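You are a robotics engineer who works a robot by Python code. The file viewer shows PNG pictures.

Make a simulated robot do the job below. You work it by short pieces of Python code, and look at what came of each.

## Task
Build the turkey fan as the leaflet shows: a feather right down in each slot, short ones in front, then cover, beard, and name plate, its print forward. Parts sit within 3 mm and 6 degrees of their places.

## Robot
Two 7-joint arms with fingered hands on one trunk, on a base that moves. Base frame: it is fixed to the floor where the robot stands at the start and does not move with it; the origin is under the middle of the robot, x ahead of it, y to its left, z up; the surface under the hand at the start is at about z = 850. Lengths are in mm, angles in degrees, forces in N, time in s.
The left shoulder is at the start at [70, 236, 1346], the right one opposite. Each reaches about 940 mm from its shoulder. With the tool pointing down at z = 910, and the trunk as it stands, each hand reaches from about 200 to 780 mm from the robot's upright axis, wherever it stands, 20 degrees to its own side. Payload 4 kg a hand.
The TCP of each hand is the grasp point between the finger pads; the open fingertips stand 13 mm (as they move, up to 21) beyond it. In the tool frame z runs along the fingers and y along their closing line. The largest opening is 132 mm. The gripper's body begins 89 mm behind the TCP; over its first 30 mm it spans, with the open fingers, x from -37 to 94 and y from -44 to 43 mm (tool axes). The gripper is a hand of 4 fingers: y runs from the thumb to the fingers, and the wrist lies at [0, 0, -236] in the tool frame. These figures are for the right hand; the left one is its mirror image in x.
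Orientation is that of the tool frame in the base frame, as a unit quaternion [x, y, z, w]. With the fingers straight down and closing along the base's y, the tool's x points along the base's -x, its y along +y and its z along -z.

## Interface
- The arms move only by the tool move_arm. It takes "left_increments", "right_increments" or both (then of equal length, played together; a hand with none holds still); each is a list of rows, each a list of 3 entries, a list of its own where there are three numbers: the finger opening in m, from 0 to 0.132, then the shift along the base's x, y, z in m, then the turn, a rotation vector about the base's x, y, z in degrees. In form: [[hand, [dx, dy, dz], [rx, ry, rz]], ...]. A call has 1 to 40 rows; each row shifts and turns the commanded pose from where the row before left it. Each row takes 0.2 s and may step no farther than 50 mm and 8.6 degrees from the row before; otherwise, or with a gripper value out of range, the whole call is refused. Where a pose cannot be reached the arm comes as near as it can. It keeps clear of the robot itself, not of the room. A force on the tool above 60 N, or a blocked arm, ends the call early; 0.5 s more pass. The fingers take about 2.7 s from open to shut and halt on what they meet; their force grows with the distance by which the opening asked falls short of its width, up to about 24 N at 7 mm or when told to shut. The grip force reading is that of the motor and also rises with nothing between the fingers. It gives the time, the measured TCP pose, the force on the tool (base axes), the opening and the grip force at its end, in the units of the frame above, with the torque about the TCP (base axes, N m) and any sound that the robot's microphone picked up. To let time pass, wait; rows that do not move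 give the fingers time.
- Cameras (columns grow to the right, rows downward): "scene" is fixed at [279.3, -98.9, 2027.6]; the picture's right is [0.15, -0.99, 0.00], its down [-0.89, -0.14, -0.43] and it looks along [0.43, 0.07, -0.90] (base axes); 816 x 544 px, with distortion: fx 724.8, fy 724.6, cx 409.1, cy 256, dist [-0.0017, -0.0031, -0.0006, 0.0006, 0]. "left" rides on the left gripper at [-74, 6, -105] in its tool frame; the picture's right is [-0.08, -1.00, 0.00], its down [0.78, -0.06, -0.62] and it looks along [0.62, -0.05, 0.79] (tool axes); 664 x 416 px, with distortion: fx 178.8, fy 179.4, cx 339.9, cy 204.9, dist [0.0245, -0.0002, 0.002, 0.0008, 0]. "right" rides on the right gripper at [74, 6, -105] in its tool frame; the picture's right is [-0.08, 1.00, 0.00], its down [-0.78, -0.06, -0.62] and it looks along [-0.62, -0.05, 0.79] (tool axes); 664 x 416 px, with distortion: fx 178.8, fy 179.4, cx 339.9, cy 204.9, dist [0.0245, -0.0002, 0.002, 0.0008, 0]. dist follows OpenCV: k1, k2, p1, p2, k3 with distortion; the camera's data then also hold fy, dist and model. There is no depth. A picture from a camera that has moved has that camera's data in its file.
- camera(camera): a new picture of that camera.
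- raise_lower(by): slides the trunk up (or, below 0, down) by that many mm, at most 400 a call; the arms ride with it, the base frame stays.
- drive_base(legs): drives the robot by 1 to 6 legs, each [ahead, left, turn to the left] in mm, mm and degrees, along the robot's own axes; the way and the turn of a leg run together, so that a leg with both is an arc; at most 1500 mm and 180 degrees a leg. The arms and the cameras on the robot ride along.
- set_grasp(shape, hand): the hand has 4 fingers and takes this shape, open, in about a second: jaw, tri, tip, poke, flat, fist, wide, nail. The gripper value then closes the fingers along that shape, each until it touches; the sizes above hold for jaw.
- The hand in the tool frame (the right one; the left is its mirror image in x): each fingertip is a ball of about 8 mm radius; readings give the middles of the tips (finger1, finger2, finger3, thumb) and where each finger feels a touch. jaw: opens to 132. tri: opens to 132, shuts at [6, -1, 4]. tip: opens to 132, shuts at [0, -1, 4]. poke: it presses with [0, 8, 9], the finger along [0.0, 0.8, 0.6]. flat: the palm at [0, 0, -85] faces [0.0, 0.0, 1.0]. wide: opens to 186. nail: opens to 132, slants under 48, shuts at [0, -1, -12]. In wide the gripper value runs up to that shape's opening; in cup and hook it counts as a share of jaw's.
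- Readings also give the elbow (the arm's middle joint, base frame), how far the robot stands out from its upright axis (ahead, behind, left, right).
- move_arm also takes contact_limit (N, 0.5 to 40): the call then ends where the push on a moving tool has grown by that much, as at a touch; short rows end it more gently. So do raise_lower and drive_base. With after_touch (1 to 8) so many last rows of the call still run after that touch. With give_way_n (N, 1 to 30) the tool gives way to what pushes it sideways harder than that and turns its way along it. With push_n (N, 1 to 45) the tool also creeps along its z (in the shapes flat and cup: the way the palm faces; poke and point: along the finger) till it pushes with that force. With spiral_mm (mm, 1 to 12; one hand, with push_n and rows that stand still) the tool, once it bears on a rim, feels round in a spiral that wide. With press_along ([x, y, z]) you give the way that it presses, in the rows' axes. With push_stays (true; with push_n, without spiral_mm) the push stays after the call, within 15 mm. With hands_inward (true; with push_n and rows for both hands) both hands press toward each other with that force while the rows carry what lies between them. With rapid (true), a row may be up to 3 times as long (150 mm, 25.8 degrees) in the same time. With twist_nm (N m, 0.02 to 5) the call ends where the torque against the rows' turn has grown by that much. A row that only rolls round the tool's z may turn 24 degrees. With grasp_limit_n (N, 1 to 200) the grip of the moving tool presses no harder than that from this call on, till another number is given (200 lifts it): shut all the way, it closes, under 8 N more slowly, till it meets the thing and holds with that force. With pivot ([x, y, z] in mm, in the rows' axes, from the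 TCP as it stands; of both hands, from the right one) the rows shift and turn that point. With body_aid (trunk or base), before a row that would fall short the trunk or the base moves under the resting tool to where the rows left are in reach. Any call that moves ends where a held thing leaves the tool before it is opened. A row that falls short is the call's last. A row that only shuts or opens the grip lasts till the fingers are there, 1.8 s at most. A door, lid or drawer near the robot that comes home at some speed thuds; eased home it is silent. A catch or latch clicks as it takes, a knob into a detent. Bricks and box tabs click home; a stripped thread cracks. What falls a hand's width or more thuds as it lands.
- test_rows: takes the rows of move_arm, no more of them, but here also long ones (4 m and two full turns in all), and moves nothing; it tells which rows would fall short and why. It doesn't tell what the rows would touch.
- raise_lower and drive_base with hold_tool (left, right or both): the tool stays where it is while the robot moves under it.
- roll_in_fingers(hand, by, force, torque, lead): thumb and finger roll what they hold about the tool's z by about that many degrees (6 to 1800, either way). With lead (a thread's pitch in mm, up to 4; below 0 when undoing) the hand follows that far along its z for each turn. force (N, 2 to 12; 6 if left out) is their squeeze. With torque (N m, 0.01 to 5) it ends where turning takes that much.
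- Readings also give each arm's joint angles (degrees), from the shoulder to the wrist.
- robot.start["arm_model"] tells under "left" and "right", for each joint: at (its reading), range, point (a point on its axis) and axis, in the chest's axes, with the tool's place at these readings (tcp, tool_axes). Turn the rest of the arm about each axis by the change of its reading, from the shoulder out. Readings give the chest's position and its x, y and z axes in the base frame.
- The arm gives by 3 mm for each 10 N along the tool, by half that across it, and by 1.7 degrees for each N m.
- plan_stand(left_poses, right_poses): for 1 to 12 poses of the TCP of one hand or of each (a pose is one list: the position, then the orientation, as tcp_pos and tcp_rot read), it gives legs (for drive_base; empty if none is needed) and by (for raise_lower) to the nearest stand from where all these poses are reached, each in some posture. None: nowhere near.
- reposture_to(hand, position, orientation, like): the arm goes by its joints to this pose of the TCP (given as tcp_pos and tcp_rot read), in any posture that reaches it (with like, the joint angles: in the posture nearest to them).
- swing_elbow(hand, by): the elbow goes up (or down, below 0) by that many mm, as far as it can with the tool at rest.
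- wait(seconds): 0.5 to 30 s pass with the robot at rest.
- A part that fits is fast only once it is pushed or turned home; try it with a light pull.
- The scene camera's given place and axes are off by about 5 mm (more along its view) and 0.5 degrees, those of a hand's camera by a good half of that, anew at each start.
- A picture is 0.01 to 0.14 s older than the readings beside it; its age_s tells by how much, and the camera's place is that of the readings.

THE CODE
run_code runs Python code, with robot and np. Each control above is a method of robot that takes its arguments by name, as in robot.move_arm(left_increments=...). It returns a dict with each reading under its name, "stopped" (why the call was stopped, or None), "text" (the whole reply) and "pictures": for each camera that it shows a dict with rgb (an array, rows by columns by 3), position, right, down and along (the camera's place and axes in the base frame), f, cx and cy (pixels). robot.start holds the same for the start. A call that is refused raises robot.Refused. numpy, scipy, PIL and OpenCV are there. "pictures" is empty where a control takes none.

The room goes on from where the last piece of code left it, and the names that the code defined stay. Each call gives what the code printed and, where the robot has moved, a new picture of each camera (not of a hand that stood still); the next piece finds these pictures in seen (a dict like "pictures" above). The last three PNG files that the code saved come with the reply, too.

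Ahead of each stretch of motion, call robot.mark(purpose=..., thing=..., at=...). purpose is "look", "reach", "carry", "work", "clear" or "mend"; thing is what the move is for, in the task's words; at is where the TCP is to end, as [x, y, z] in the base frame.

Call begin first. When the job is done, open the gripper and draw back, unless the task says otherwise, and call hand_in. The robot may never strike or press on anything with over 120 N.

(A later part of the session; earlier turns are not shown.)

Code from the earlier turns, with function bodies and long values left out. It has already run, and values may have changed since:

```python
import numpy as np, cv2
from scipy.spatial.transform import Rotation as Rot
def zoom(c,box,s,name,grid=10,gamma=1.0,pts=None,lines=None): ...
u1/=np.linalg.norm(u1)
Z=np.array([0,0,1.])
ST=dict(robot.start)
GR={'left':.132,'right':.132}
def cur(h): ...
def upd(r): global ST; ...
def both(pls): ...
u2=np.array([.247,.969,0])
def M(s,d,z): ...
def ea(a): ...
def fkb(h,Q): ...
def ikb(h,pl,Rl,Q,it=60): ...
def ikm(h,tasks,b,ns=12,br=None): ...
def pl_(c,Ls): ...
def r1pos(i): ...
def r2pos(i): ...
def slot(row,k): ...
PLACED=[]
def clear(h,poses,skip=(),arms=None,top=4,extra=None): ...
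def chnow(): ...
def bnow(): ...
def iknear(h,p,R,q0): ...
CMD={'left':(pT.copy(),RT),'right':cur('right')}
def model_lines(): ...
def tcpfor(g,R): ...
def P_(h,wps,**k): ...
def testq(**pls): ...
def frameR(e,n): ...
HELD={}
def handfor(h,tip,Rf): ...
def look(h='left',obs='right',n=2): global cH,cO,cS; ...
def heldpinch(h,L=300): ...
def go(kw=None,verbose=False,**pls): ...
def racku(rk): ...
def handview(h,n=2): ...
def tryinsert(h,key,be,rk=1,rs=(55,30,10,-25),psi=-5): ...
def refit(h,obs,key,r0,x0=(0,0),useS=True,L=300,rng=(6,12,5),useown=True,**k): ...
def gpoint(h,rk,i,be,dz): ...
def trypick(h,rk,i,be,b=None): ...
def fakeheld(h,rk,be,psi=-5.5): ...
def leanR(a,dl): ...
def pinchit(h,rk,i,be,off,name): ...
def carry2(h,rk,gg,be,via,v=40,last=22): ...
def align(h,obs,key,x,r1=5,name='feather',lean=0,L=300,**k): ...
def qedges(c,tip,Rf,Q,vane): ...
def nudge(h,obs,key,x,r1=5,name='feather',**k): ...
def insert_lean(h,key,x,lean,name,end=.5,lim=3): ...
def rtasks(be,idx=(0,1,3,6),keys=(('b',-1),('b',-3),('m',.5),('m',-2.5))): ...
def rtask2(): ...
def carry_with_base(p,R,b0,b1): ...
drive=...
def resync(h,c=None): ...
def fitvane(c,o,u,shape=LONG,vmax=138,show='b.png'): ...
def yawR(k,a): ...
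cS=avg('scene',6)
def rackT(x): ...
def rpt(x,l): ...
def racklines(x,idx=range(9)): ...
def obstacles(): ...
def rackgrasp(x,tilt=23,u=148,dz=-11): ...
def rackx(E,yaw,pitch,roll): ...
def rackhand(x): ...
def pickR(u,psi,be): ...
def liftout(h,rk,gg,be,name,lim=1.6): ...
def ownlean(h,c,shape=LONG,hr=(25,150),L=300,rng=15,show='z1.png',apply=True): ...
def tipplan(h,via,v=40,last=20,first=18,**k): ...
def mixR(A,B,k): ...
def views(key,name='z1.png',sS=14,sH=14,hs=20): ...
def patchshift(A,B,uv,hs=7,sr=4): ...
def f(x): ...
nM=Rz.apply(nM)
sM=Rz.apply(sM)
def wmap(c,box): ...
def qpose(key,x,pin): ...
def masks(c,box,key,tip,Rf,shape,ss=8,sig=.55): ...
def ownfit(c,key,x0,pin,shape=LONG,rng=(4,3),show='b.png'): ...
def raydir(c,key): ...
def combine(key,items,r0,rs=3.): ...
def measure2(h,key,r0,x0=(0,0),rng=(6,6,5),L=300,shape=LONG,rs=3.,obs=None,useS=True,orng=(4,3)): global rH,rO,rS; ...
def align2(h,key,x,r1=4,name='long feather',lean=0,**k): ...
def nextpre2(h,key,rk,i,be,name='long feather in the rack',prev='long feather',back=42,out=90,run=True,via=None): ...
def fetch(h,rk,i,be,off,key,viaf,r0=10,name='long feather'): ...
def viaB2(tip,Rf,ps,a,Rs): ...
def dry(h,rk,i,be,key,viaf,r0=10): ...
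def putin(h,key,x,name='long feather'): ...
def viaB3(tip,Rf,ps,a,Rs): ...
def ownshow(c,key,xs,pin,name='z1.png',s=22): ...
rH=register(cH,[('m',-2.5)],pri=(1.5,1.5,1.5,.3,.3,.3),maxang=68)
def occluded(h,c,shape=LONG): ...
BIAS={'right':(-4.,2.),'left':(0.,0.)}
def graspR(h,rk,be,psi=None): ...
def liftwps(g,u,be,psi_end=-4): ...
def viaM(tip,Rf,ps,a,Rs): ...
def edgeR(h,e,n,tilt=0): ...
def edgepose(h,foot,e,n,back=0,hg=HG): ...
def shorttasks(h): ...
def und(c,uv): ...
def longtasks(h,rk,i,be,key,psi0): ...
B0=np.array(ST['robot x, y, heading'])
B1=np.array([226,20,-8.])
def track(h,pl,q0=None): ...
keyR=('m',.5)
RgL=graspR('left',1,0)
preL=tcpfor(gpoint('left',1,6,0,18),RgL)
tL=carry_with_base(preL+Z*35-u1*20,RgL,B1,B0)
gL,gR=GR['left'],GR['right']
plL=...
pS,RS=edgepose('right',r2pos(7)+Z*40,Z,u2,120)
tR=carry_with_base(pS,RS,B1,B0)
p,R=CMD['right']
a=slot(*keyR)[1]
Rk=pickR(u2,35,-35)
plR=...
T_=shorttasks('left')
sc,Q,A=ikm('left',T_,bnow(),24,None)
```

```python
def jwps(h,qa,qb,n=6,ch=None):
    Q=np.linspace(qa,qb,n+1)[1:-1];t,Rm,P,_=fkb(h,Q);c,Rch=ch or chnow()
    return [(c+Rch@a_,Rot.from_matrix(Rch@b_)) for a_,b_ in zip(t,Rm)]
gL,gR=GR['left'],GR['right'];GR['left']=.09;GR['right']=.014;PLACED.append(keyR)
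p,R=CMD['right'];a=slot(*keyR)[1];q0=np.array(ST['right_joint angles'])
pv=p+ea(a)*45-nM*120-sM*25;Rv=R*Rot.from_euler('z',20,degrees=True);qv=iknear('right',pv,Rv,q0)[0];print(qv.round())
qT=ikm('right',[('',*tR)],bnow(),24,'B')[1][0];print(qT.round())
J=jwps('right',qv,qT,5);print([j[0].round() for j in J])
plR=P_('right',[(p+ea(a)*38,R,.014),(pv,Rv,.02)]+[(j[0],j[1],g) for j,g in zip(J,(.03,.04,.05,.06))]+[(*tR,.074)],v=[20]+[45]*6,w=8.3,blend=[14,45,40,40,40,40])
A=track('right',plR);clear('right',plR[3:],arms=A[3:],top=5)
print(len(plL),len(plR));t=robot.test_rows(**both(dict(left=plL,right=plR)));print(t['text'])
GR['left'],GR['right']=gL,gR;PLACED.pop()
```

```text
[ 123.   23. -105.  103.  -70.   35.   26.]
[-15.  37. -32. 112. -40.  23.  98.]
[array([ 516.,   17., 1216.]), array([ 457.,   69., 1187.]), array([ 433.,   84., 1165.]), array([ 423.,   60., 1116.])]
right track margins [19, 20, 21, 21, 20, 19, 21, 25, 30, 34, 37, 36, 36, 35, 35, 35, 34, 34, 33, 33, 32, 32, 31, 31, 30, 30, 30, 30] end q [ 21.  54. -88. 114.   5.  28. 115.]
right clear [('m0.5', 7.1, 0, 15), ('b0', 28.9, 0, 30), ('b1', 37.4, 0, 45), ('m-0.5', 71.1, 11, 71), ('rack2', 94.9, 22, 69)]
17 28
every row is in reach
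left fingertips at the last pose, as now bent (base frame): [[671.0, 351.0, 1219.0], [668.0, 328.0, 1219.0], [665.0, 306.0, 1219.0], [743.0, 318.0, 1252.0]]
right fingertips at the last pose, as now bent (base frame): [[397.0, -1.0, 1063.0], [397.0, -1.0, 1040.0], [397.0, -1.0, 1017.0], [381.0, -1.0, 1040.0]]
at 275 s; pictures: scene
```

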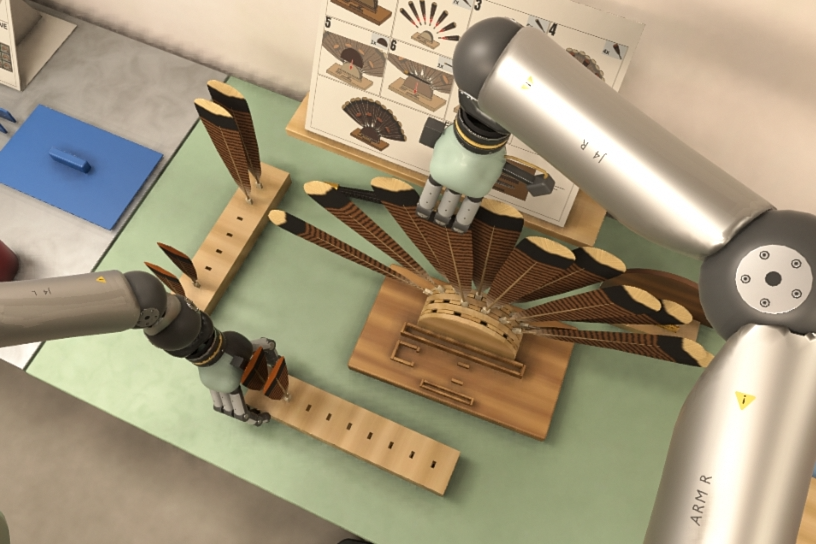

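```python
robot.mark(purpose='clear',thing='long feather and the feather rack',at=tR[0].tolist())
r=upd(robot.move_arm(left_increments=[[.09,[0,0,0],[0,0,0]]],right_increments=[[.014,[0,0,0],[0,0,0]]]));GR['left']=.09;GR['right']=.014;PLACED.append(keyR)
print(r['left_grip_width'],r['right_grip_width'],r['left_wrist_force'],r['right_wrist_force'])
if r['left_grip_width']>82 and r['right_grip_width']>9:
    r=go(left=plL,right=plR)
    print(cur('left')[0]-CMD['left'][0],cur('right')[0]-CMD['right'][0])
    if not r['stopped']:
        robot.mark(purpose='reach',thing='long feather in the left rack',at=(preL+Z*35-u1*20).tolist())
        r=drive(B1)
```

```text
87.6 14.2 [-0.1, 0.3, -0.5] [0.9, 0.0, -0.3]
left rows 16 err [-0.54 -2.14  1.83] [-0.71  0.3  -0.43]
right rows 27 err [-0.11 -1.69  1.99] [-0.25 -0.33 -0.3 ]
stopped: None clock 283.6
left pos [701.4, 322.9, 1238.9] rot [-0.644, 0.741, -0.147, 0.119] F [0.4, -0.3, -0.5] w 11.9 gf 0.0 q [121.1, 63.6, -114.2, 106.8, -71.5, 2.1, -54.7] elbow [350.3, 498.7, 1526.0]
right pos [388.8, -4.1, 1040.7] rot [0.53, 0.47, 0.531, -0.465] F [0.5, -0.5, -0.2] w 73.3 gf 0.1 q [15.8, 53.9, -81.2, 114.1, 1.1, 27.5, 112.9] elbow [251.0, -529.6, 1223.2]
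[-0.54 -2.14  1.83] [-0.11 -1.69  1.99]
base [224.1  20.1  -8.1] None
left [ 856.9  294.5 1236.7] [ 2.24 -1.81 -0.37] [-0.6   0.26 -0.42]
right [ 501.2   11.6 1039.8] [ 1.11 -2.78  1.09] [-0.1   0.13 -0.33]
at 285 s; pictures: scene, right, left
```

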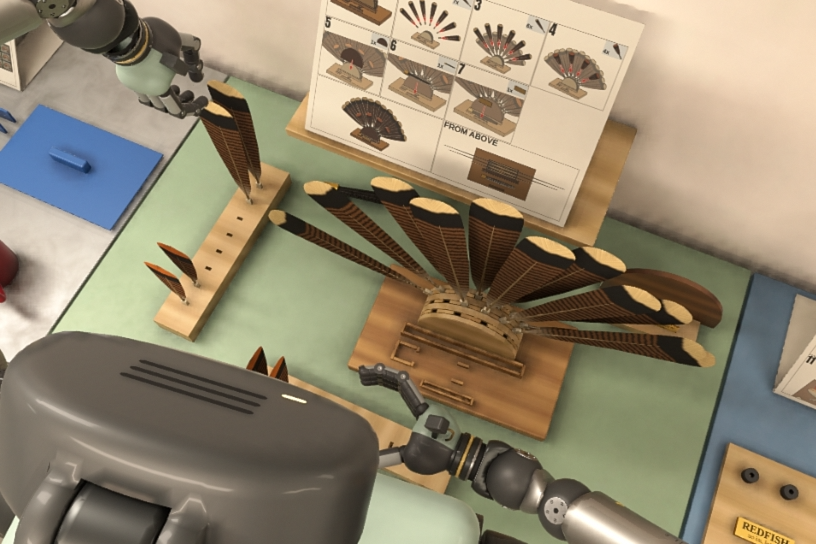

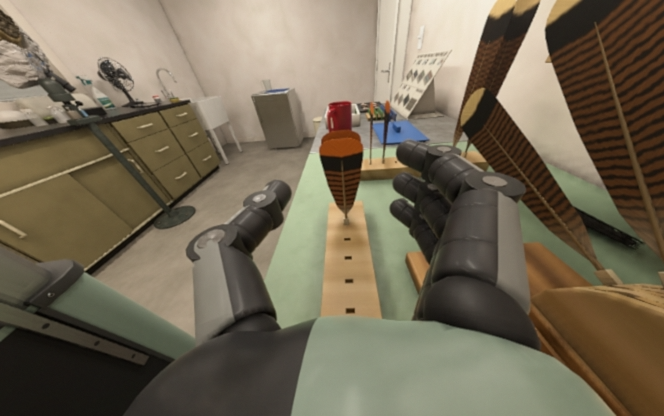

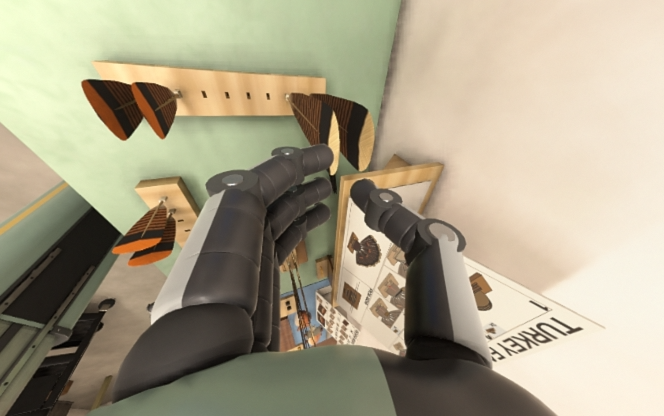

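```python
resync('left',seen['left']);resync('right',seen['right'])
PSI0=22;h='left'
pl=P_(h,[(preL,RgL,.012)],v=16,acc=1.5);clear(h,pl)
robot.mark(purpose='reach',thing='long feather in the left rack',at=preL.tolist());r=go(left=pl)
cH=handview(h);off=fitvane(cH,r1pos(6),u1)
look(h,None,1);zoom(cS,(130,60,320,350),3,'z1.png',lines=pl_(cS,model_lines()))
key=('m',1.5)
def viaL(tip,Rf,ps,a,Rs): return [(tip+Z*25-u1*8,Rf),(M(380,-45,985),mixR(Rf,Rs,.15)),(M(215,-85,1000),mixR(Rf,Rs,.6)),(ps+ea(a)*38-nM*50,mixR(Rf,Rs,.97)),(ps+ea(a)*30-nM*6,Rs)]
dry('left',1,6,0,key,viaL)
```

```text
tcp by camera reading [ 856.81  296.03 1239.56] by arm [ 856.9  294.5 1236.7]
tcp by camera reading [ 500.82   11.52 1040.47] by arm [ 501.2   11.6 1039.8]
left clear [('r1_6', 9.3, 5, 15), ('r1_7', 23.1, 5, 45), ('shelf', 133.9, 5, 30), ('leaflet', 134.2, 5, 56)]
left rows 5 err [-1.76 -0.6   0.13] [0.1  0.02 0.04]
stopped: None clock 286.9
left pos [873.6, 291.4, 1202.2] rot [-0.595, 0.781, -0.151, 0.116] F [0.6, 1.4, 0.0] w 11.9 gf 0.0 q [115.9, 61.6, -115.2, 104.0, -66.7, -1.3, -55.4] elbow [546.0, 508.0, 1511.8]
vane du,dw,dz,yaw,lean [ 3.08 -0.28  0.    0.67  0.42] n 13 med 0.12
margins [ 9.  9.  8.  8.  7.  7.  8. 11. 15. 20. 26. 30. 30. 31.] n 14
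left clear [('hub', 8.5, 11, 207), ('b1', 16.5, 11, 112), ('b2', 16.5, 11, 117), ('rack1', 27.4, 0, 207), ('m0.5', 28.6, 11, 70), ('r1_7', 38.0, 0, 48)]
at 287 s; pictures: scene, right, left, b.png, z1.png
```

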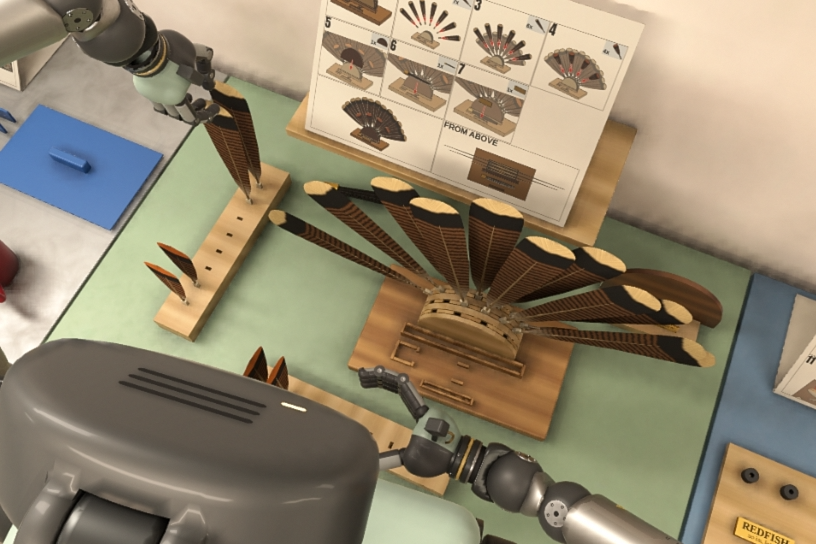

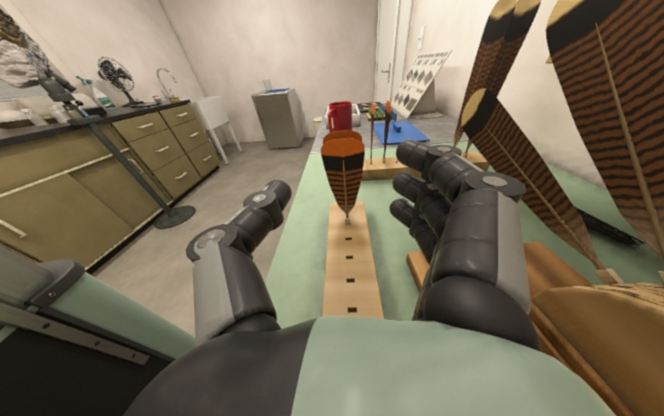

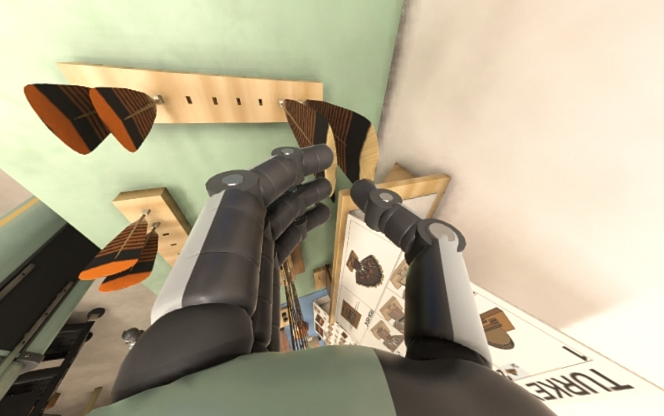

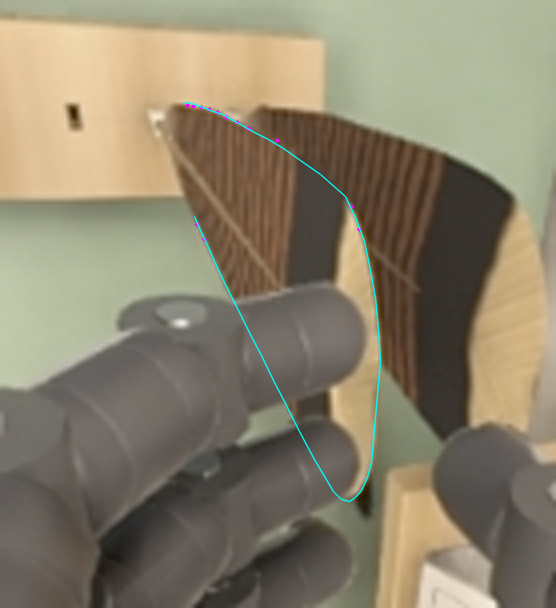

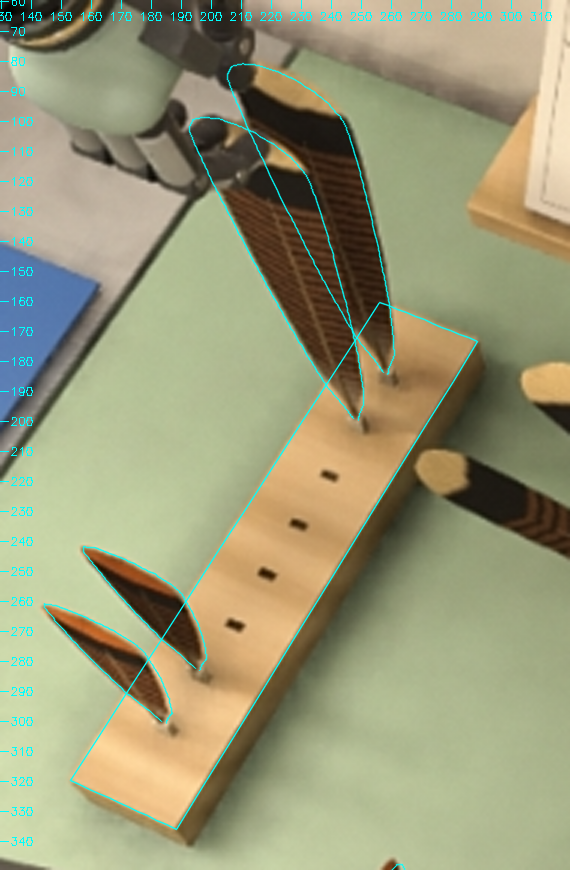

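```python
BIAS['left']=(0.,0.)
x=fetch('left',1,6,0,off,key,viaL,r0=8)
ownshow(rH,key,[x],heldpinch('left'),'z2.png')
```

```text
left rows 9 err [-1.16 -0.3  -0.87] [ 0.11  0.01 -0.05]
stopped: None clock 289.2
left pos [877.1, 290.6, 1164.2] rot [-0.594, 0.781, -0.151, 0.116] F [0.3, -0.2, 0.0] w 11.9 gf 0.1 q [111.3, 61.2, -116.0, 103.0, -62.4, -4.0, -56.4] elbow [549.9, 507.9, 1499.9]
grip 0.4 14.5 [[-22.6, 2.4, 8.1], [0.0, 1.9, 6.9], [23.0, 1.7, 7.3], [0.0, -3.6, 0.7]]
left rows 9 err [-1.82 -2.51 -0.23] [-0.24  0.19 -0.02]
stopped: None clock 292.8
left pos [876.4, 288.4, 1195.3] rot [-0.605, 0.795, 0.034, -0.029] F [-1.0, 0.0, 0.2] w 0.3 gf 15.2 q [115.9, 34.7, -129.0, 70.5, -79.9, 29.7, -67.5] elbow [629.3, 380.3, 1552.5]
touch [[-22.8, 1.3, 4.2], [0.5, 1.2, 4.3], [23.1, 1.2, 4.0], [0.4, 0.5, 2.8]]
own lean: tip off by 2.2 score 50.2
left clear [('hub', 6.5, 13, 207), ('rack1', 8.6, 0, 207), ('r1_7', 13.7, 0, 48), ('b1', 16.5, 13, 170), ('b2', 16.5, 13, 176)]
['every row is in reach']
left rows 13 err [-1.27  0.13 -1.16] [-0.17  0.12  0.05]
stopped: None clock 296.3
left pos [742.9, 75.3, 1228.5] rot [-0.591, 0.754, -0.135, -0.253] F [0.3, 1.2, 0.2] w 0.3 gf 15.2 q [116.1, 46.8, -117.3, 104.8, -51.3, 38.4, -27.8] elbow [596.7, 440.5, 1544.0]
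reg n 2 corr [-0.    0.4   0.29 -0.14 -0.04  0.04] med 0.05 max 0.07
coarse [-2.4  3.6  8.6] 106
quill t,d,r,yaw [-2.12  3.53  9.09  0.38] +- [1.62 1.07 1.82 1.77]
own fit t,d at r [-1.77  2.27 11.15] cost 3.69
joined t,d,r [-2.38  2.86  9.64] +- [0.36 0.32 0.59] miss [0.42, 0.7]
at 296 s; pictures: scene, right, left, z1.png, a.png, z2.png
```

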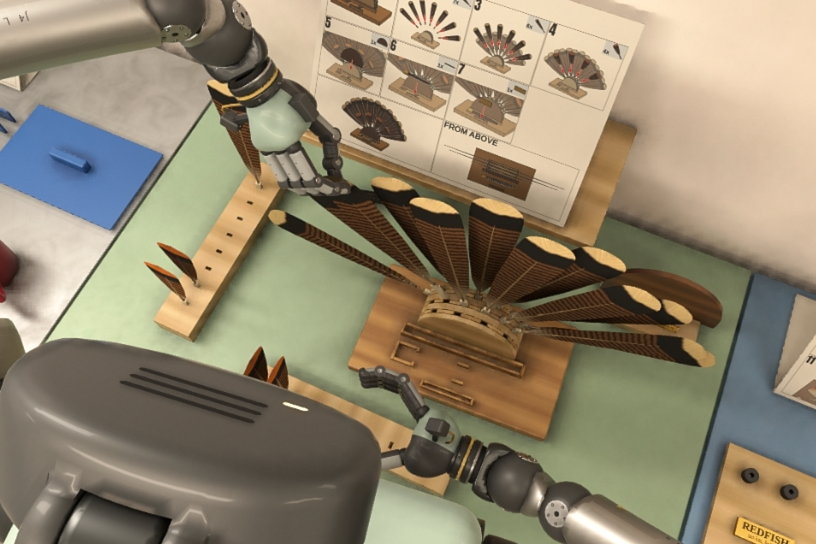

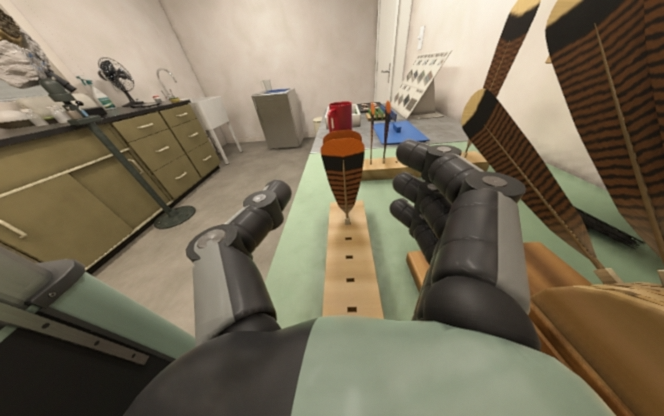

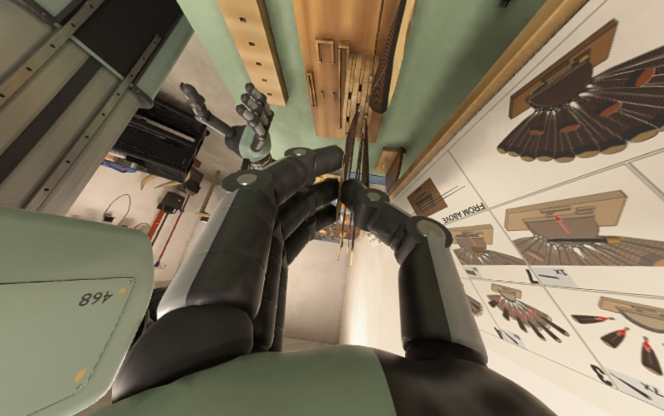

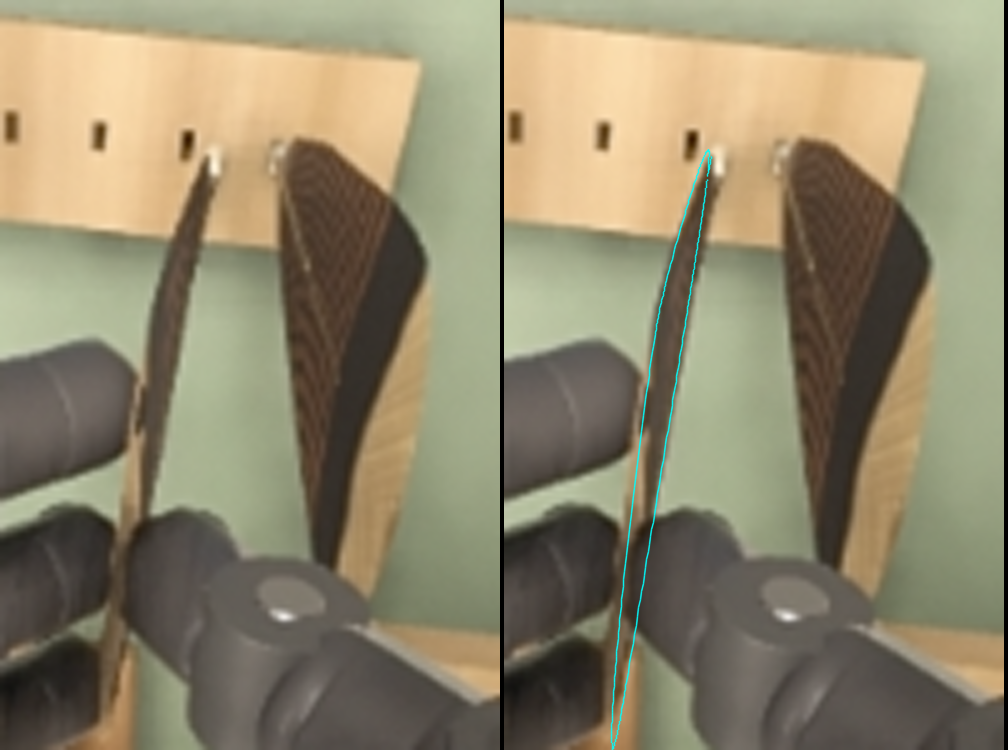

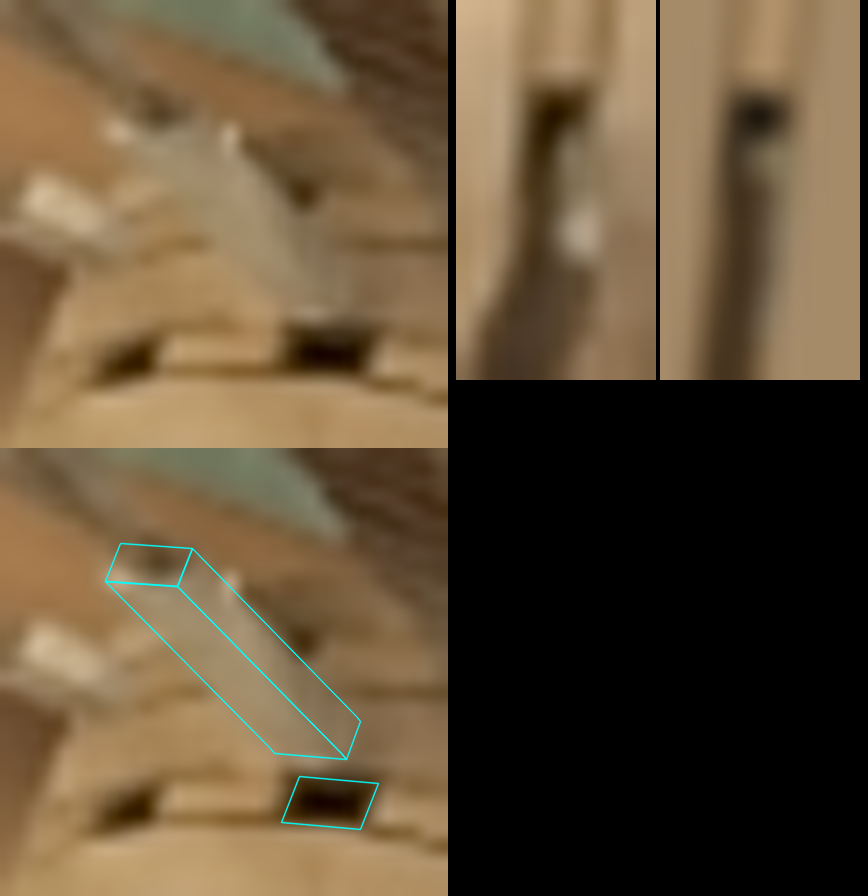

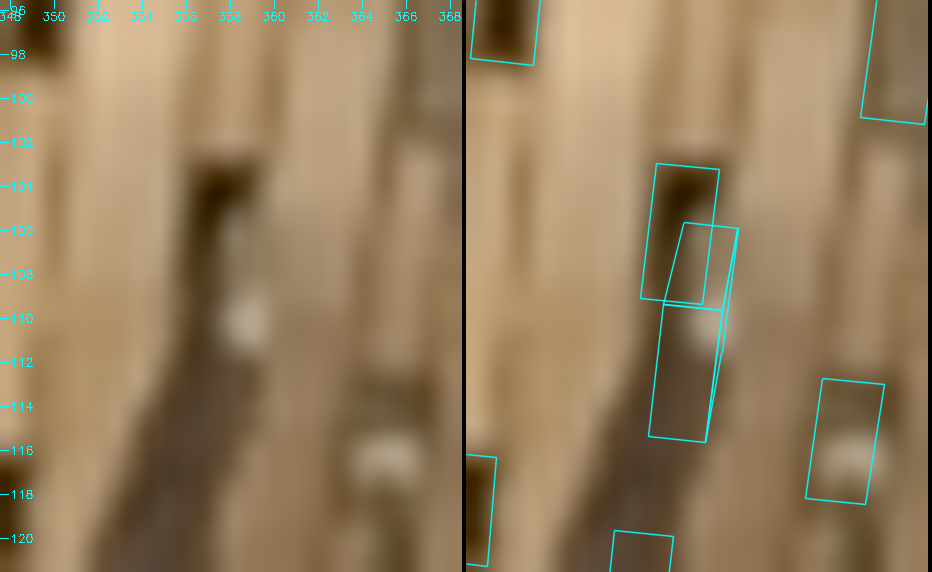

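```python
x=align2('left',key,np.array([-1.6,3.4,8.8]))
ownshow(rH,key,[x],heldpinch('left'))
```

```text
left clear [('b1', 30.7, 3, 30), ('b2', 30.9, 3, 0), ('m0.5', 81.4, 3, 30)]
left rows 3 err [-1.79 -0.82 -0.55] [-0.14  0.21 -0.14]
stopped: None clock 297.5
left pos [741.9, 71.8, 1225.1] rot [-0.589, 0.756, -0.128, -0.255] F [-0.1, 0.1, 0.2] w 0.3 gf 15.4 q [115.6, 45.8, -117.4, 104.1, -51.5, 38.8, -28.0] elbow [601.0, 438.1, 1545.3]
reg n 1 corr [-0.67  0.33  0.24 -0.12 -0.17 -0.09] med 0.02 max 0.02
coarse [-0.6 -3.   3.7] 113
quill t,d,r,yaw [-0.32 -2.49  3.45 -0.68] +- [1.6  1.02 1.86 1.69]
own fit t,d at r [-1.38 -2.4   3.29] cost 4.36
joined t,d,r [-1.03 -2.69  4.21] +- [0.36 0.32 0.56] miss [0.21, 0.36]
at 297 s; pictures: scene, right, left, a.png, z1.png
```

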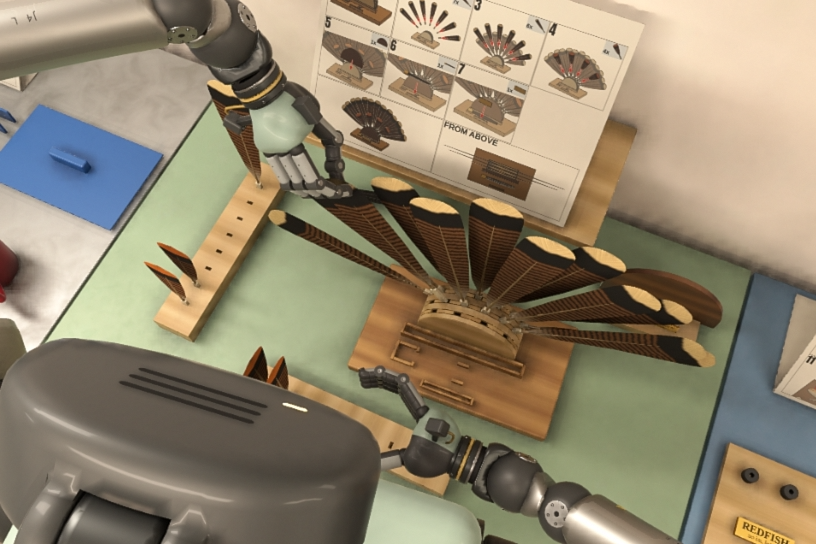

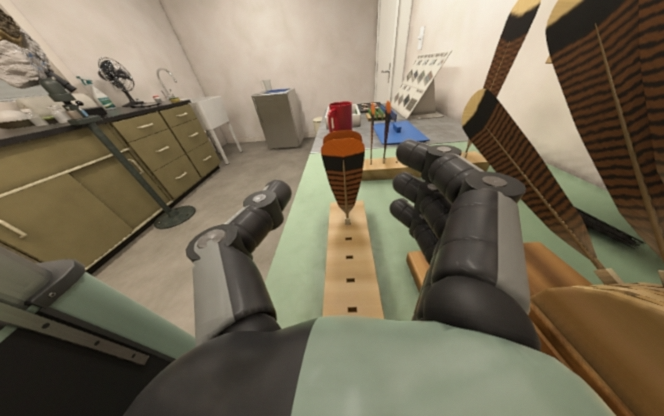

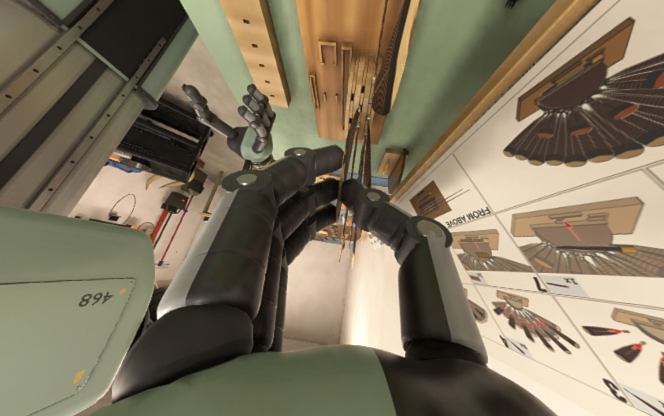

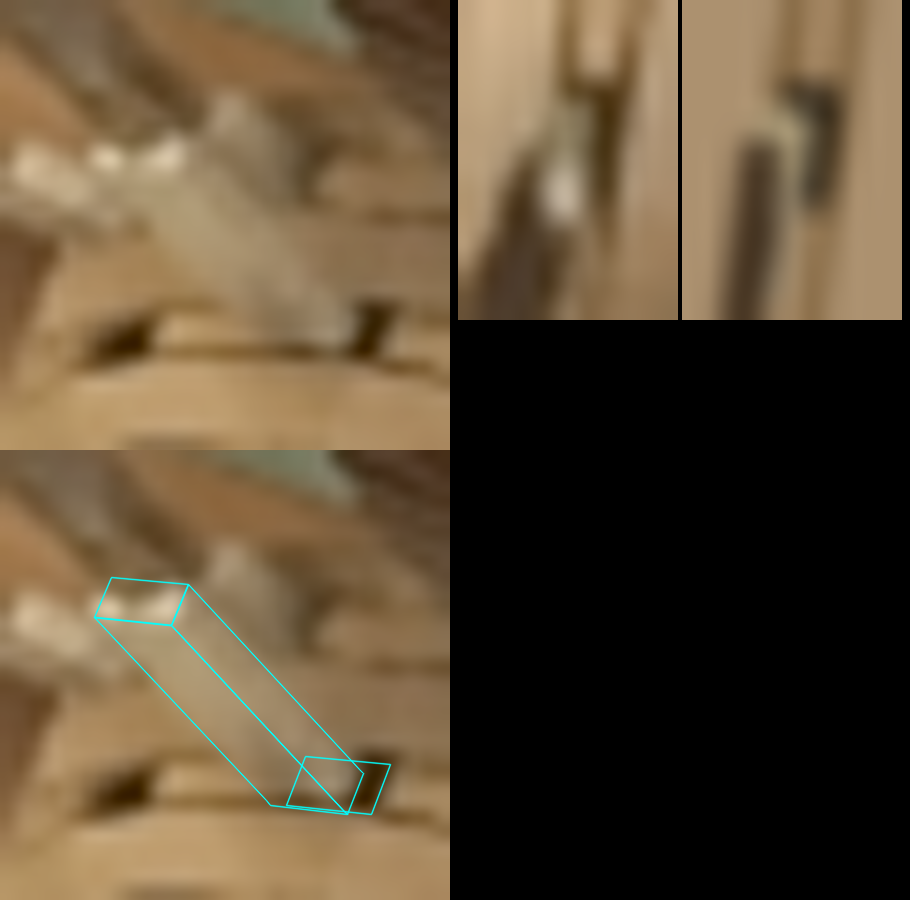

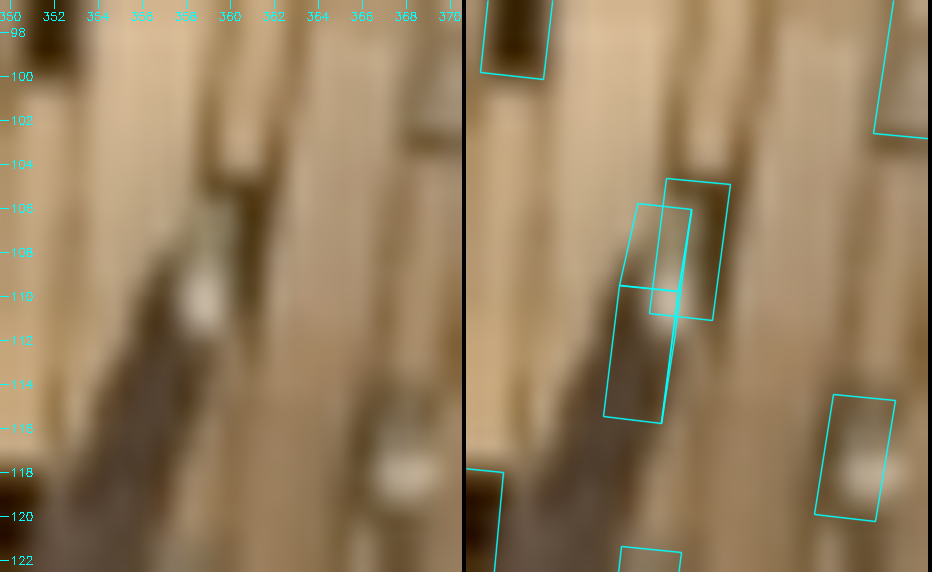

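```python
ok=putin('left',key,np.array([-.4,-2.3,3.6]))
for ps0 in(-5,3):
    ts=longtasks('left',1,7,0,('m',2.5),ps0);print(ps0,ikm('left',ts,bnow(),20,'B')[0].round())
```

```text
left rows 18 err [-0.74  1.14  3.53] [-0.14  0.21 -0.14]
stopped: stopped in row 16 (left hand): the force on the tool changed by as much as was asked; the commanded pose now lies on the row's line, as far along as the tool got clock 301.1
left pos [741.4, 55.4, 1199.8] rot [-0.589, 0.756, -0.128, -0.255] F [0.2, -0.2, 0.0] w 0.3 gf 15.0 q [113.3, 43.6, -118.7, 103.9, -47.9, 36.4, -26.5] elbow [609.0, 426.7, 1532.8]
tip r by arm -27.5
['left_touch: [[-22.6, 0.8, 4.3], [-0.1, 1.0, 4.0], [22.4, 0.5, 4.4], [0.2, -1.2, 3.4]]']
depth by readings -26.4
depths [(('m', 1.5), -21.0)]
-5 [ 7.  9.  6. 33. 38.]
3 [13. 15.  6. 33. 38.]
at 301 s; pictures: scene, right, left, z1.png
```

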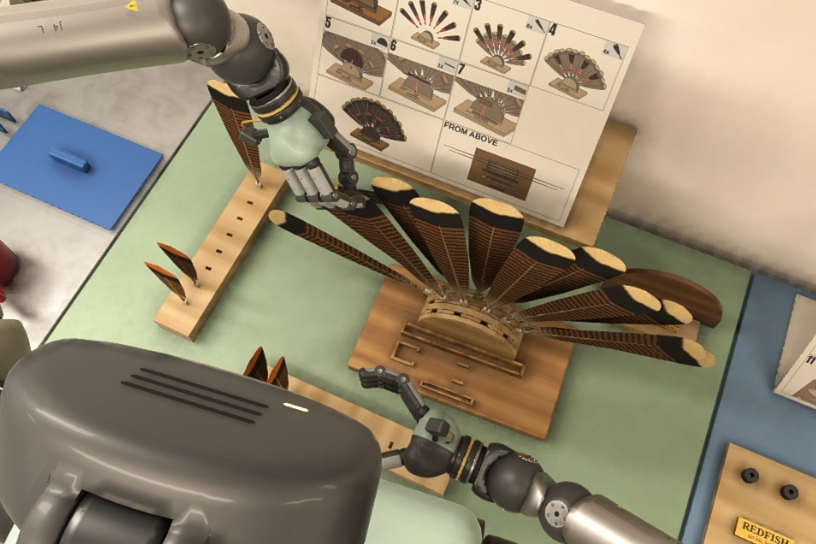

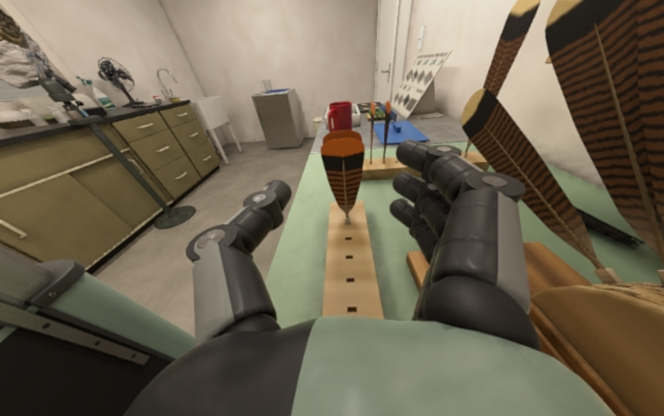

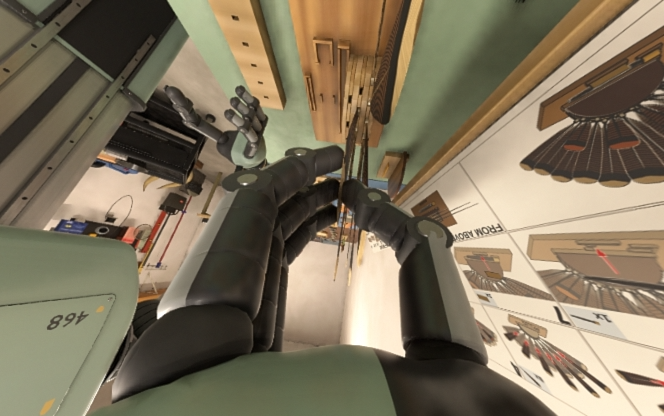

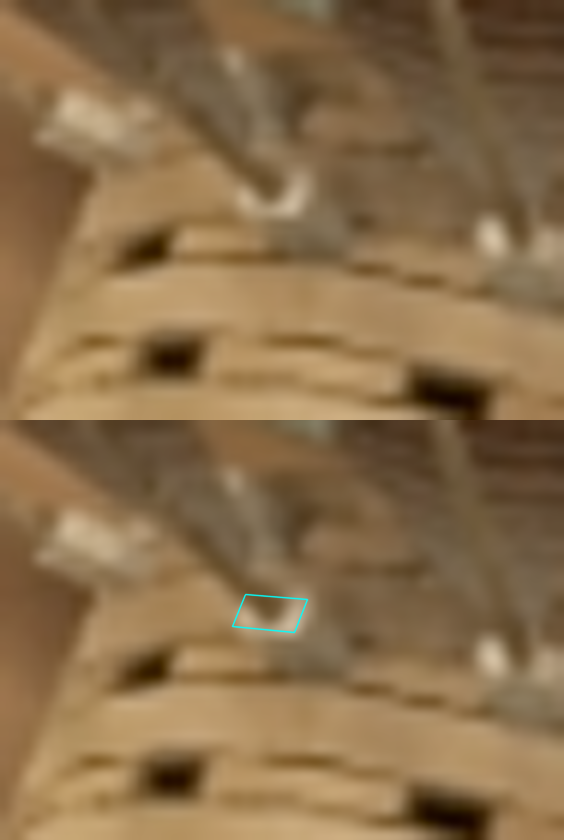

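```python
PSI0=0
off=nextpre2('left',key,1,7,0,back=38,out=12)
gg=gpoint('left',1,7,0,-19);Rg=graspR('left',1,0)
testq(left=P_('left',[(tcpfor(gg,Rg),Rg)]+liftwps(gg,u1,0,-5),v=10,blend=2))
key=('m',2.5)
def viaL(tip,Rf,ps,a,Rs): return [(tip+Z*25-u1*8,Rf),(M(400,-45,965),mixR(Rf,Rs,.12)),(M(240,-90,975),mixR(Rf,Rs,.6)),(ps+ea(a)*38-nM*50,mixR(Rf,Rs,.97)),(ps+ea(a)*30-nM*6,Rs)]
dry('left',1,7,0,key,viaL)
```

```text
left clear [('m1.5', 5.9, 0, 15), ('r1_7', 14.2, 11, 15), ('b2', 32.8, 0, 0), ('b1', 32.9, 0, 30), ('m0.5', 81.2, 0, 30)]
['every row is in reach']
open 13.9 [-0.2, 0.8, -0.3] []
left rows 14 err [-1.69 -1.1   1.89] [-0.14  0.18  0.06]
stopped: None clock 306.2
left pos [909.9, 280.9, 1204.4] rot [-0.606, 0.795, 0.0, -0.002] F [-0.1, -1.6, -0.2] w 14.0 gf 0.0 q [118.3, 31.7, -135.6, 68.5, -70.7, 33.0, -64.3] elbow [631.7, 367.7, 1568.2]
vane du,dw,dz,yaw,lean [ 3.31 -0.7   0.04  0.6   1.08] n 21 med 0.12
['every row is in reach']
margins [ 8.  8.  7.  8.  8.  7.  6.  7.  8.  9. 12. 15. 22. 29. 31. 32. 35.] n 17
left clear [('hub', 8.9, 14, 207), ('b2', 16.5, 14, 112), ('b3', 16.5, 14, 117), ('rack1', 27.6, 0, 207), ('m1.5', 28.6, 14, 70), ('b1', 48.3, 14, 207)]
at 306 s; pictures: scene, right, left, b.png
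```

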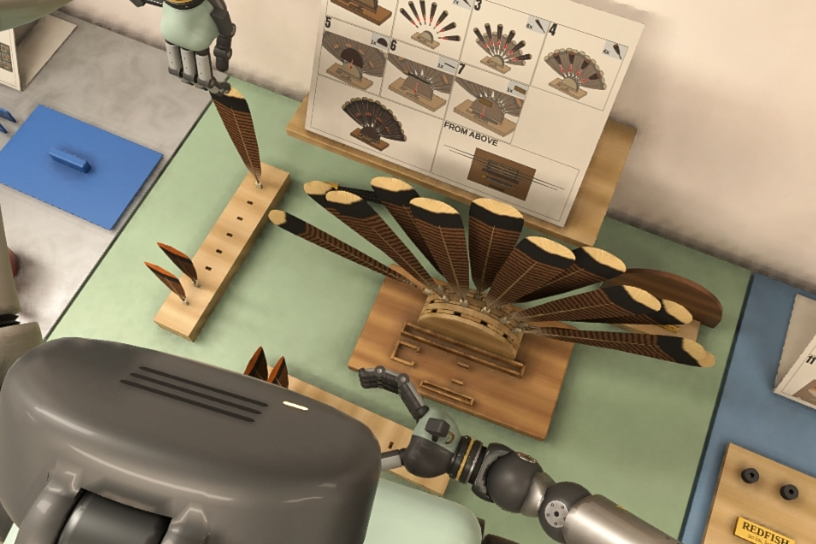

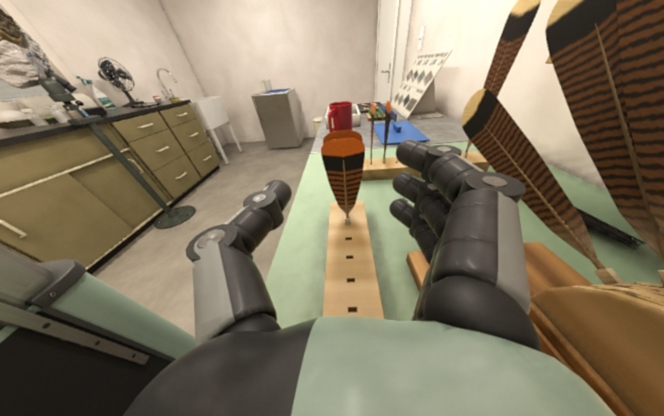

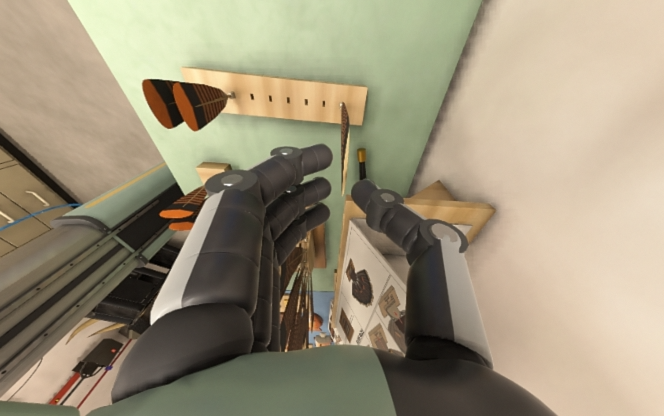

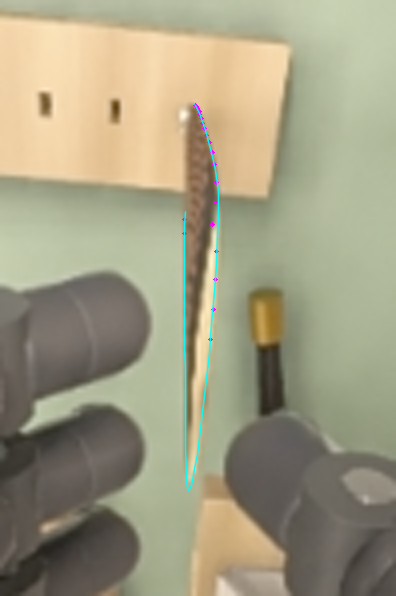

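```python
L11=handview('left',4)
BIAS['left']=(0.,2.5)
x=fetch('left',1,7,0,off,key,viaL,r0=7)
ownshow(rH,key,[x],heldpinch('left'),'z2.png')
```

```text
left rows 9 err [-0.19  1.15 -0.51] [-0.21  0.27  0.06]
stopped: None clock 308.5
left pos [914.4, 281.6, 1165.0] rot [-0.606, 0.795, 0.0, -0.003] F [0.0, 0.2, -0.1] w 14.0 gf 0.1 q [113.3, 32.5, -133.0, 67.5, -69.3, 29.4, -64.0] elbow [638.5, 368.8, 1543.0]
grip 0.0 15.0 [[-23.8, 0.2, 5.4], [-0.4, -0.2, 5.0], [22.6, -0.2, 6.6], [-1.0, -2.3, 4.2]]
left rows 7 err [-2.46  0.05  1.77] [-0.45 -0.11 -0.02]
stopped: None clock 311.4
left pos [912.5, 280.4, 1197.3] rot [-0.605, 0.795, 0.031, -0.028] F [0.2, 0.2, -0.1] w 0.0 gf 15.0 q [114.3, 26.1, -136.9, 58.5, -75.7, 38.7, -70.7] elbow [645.7, 332.8, 1553.1]
touch [[-22.5, 0.1, 5.5], [0.6, -0.1, 4.7], [23.0, -0.4, 4.9], [0.0, -2.4, 3.4]]
own lean: tip off by -2.4 score 36.8
left clear [('hub', 6.0, 16, 207), ('rack1', 8.2, 0, 207), ('b2', 16.4, 16, 170), ('b3', 16.4, 16, 176), ('m1.5', 27.6, 16, 207)]
['every row is in reach']
left rows 16 err [ 0.45 -0.21  0.95] [-0.14  0.02  0.01]
stopped: None clock 315.7
left pos [767.1, 180.8, 1126.9] rot [-0.54, 0.705, -0.251, -0.384] F [-0.2, 0.3, -0.2] w 0.0 gf 15.0 q [95.5, 59.3, -118.7, 87.2, -41.6, 54.8, -55.4] elbow [568.3, 499.4, 1447.5]
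reg n 1 corr [-0.04  0.86  0.44 -0.28 -0.01  0.  ] med 0.02 max 0.03
coarse [1.2 2.4 9.4] 126
quill t,d,r,yaw [-1.27  3.19  7.8  -0.25] +- [2.34 1.05 1.18 1.6 ]
own fit t,d at r [-4.97  3.13  9.09] cost 3.98
joined t,d,r [-4.56  2.32  9.48] +- [0.4  0.31 0.41] miss [0.53, 0.88]
at 316 s; pictures: scene, right, left, z1.png, a.png, z2.png
```

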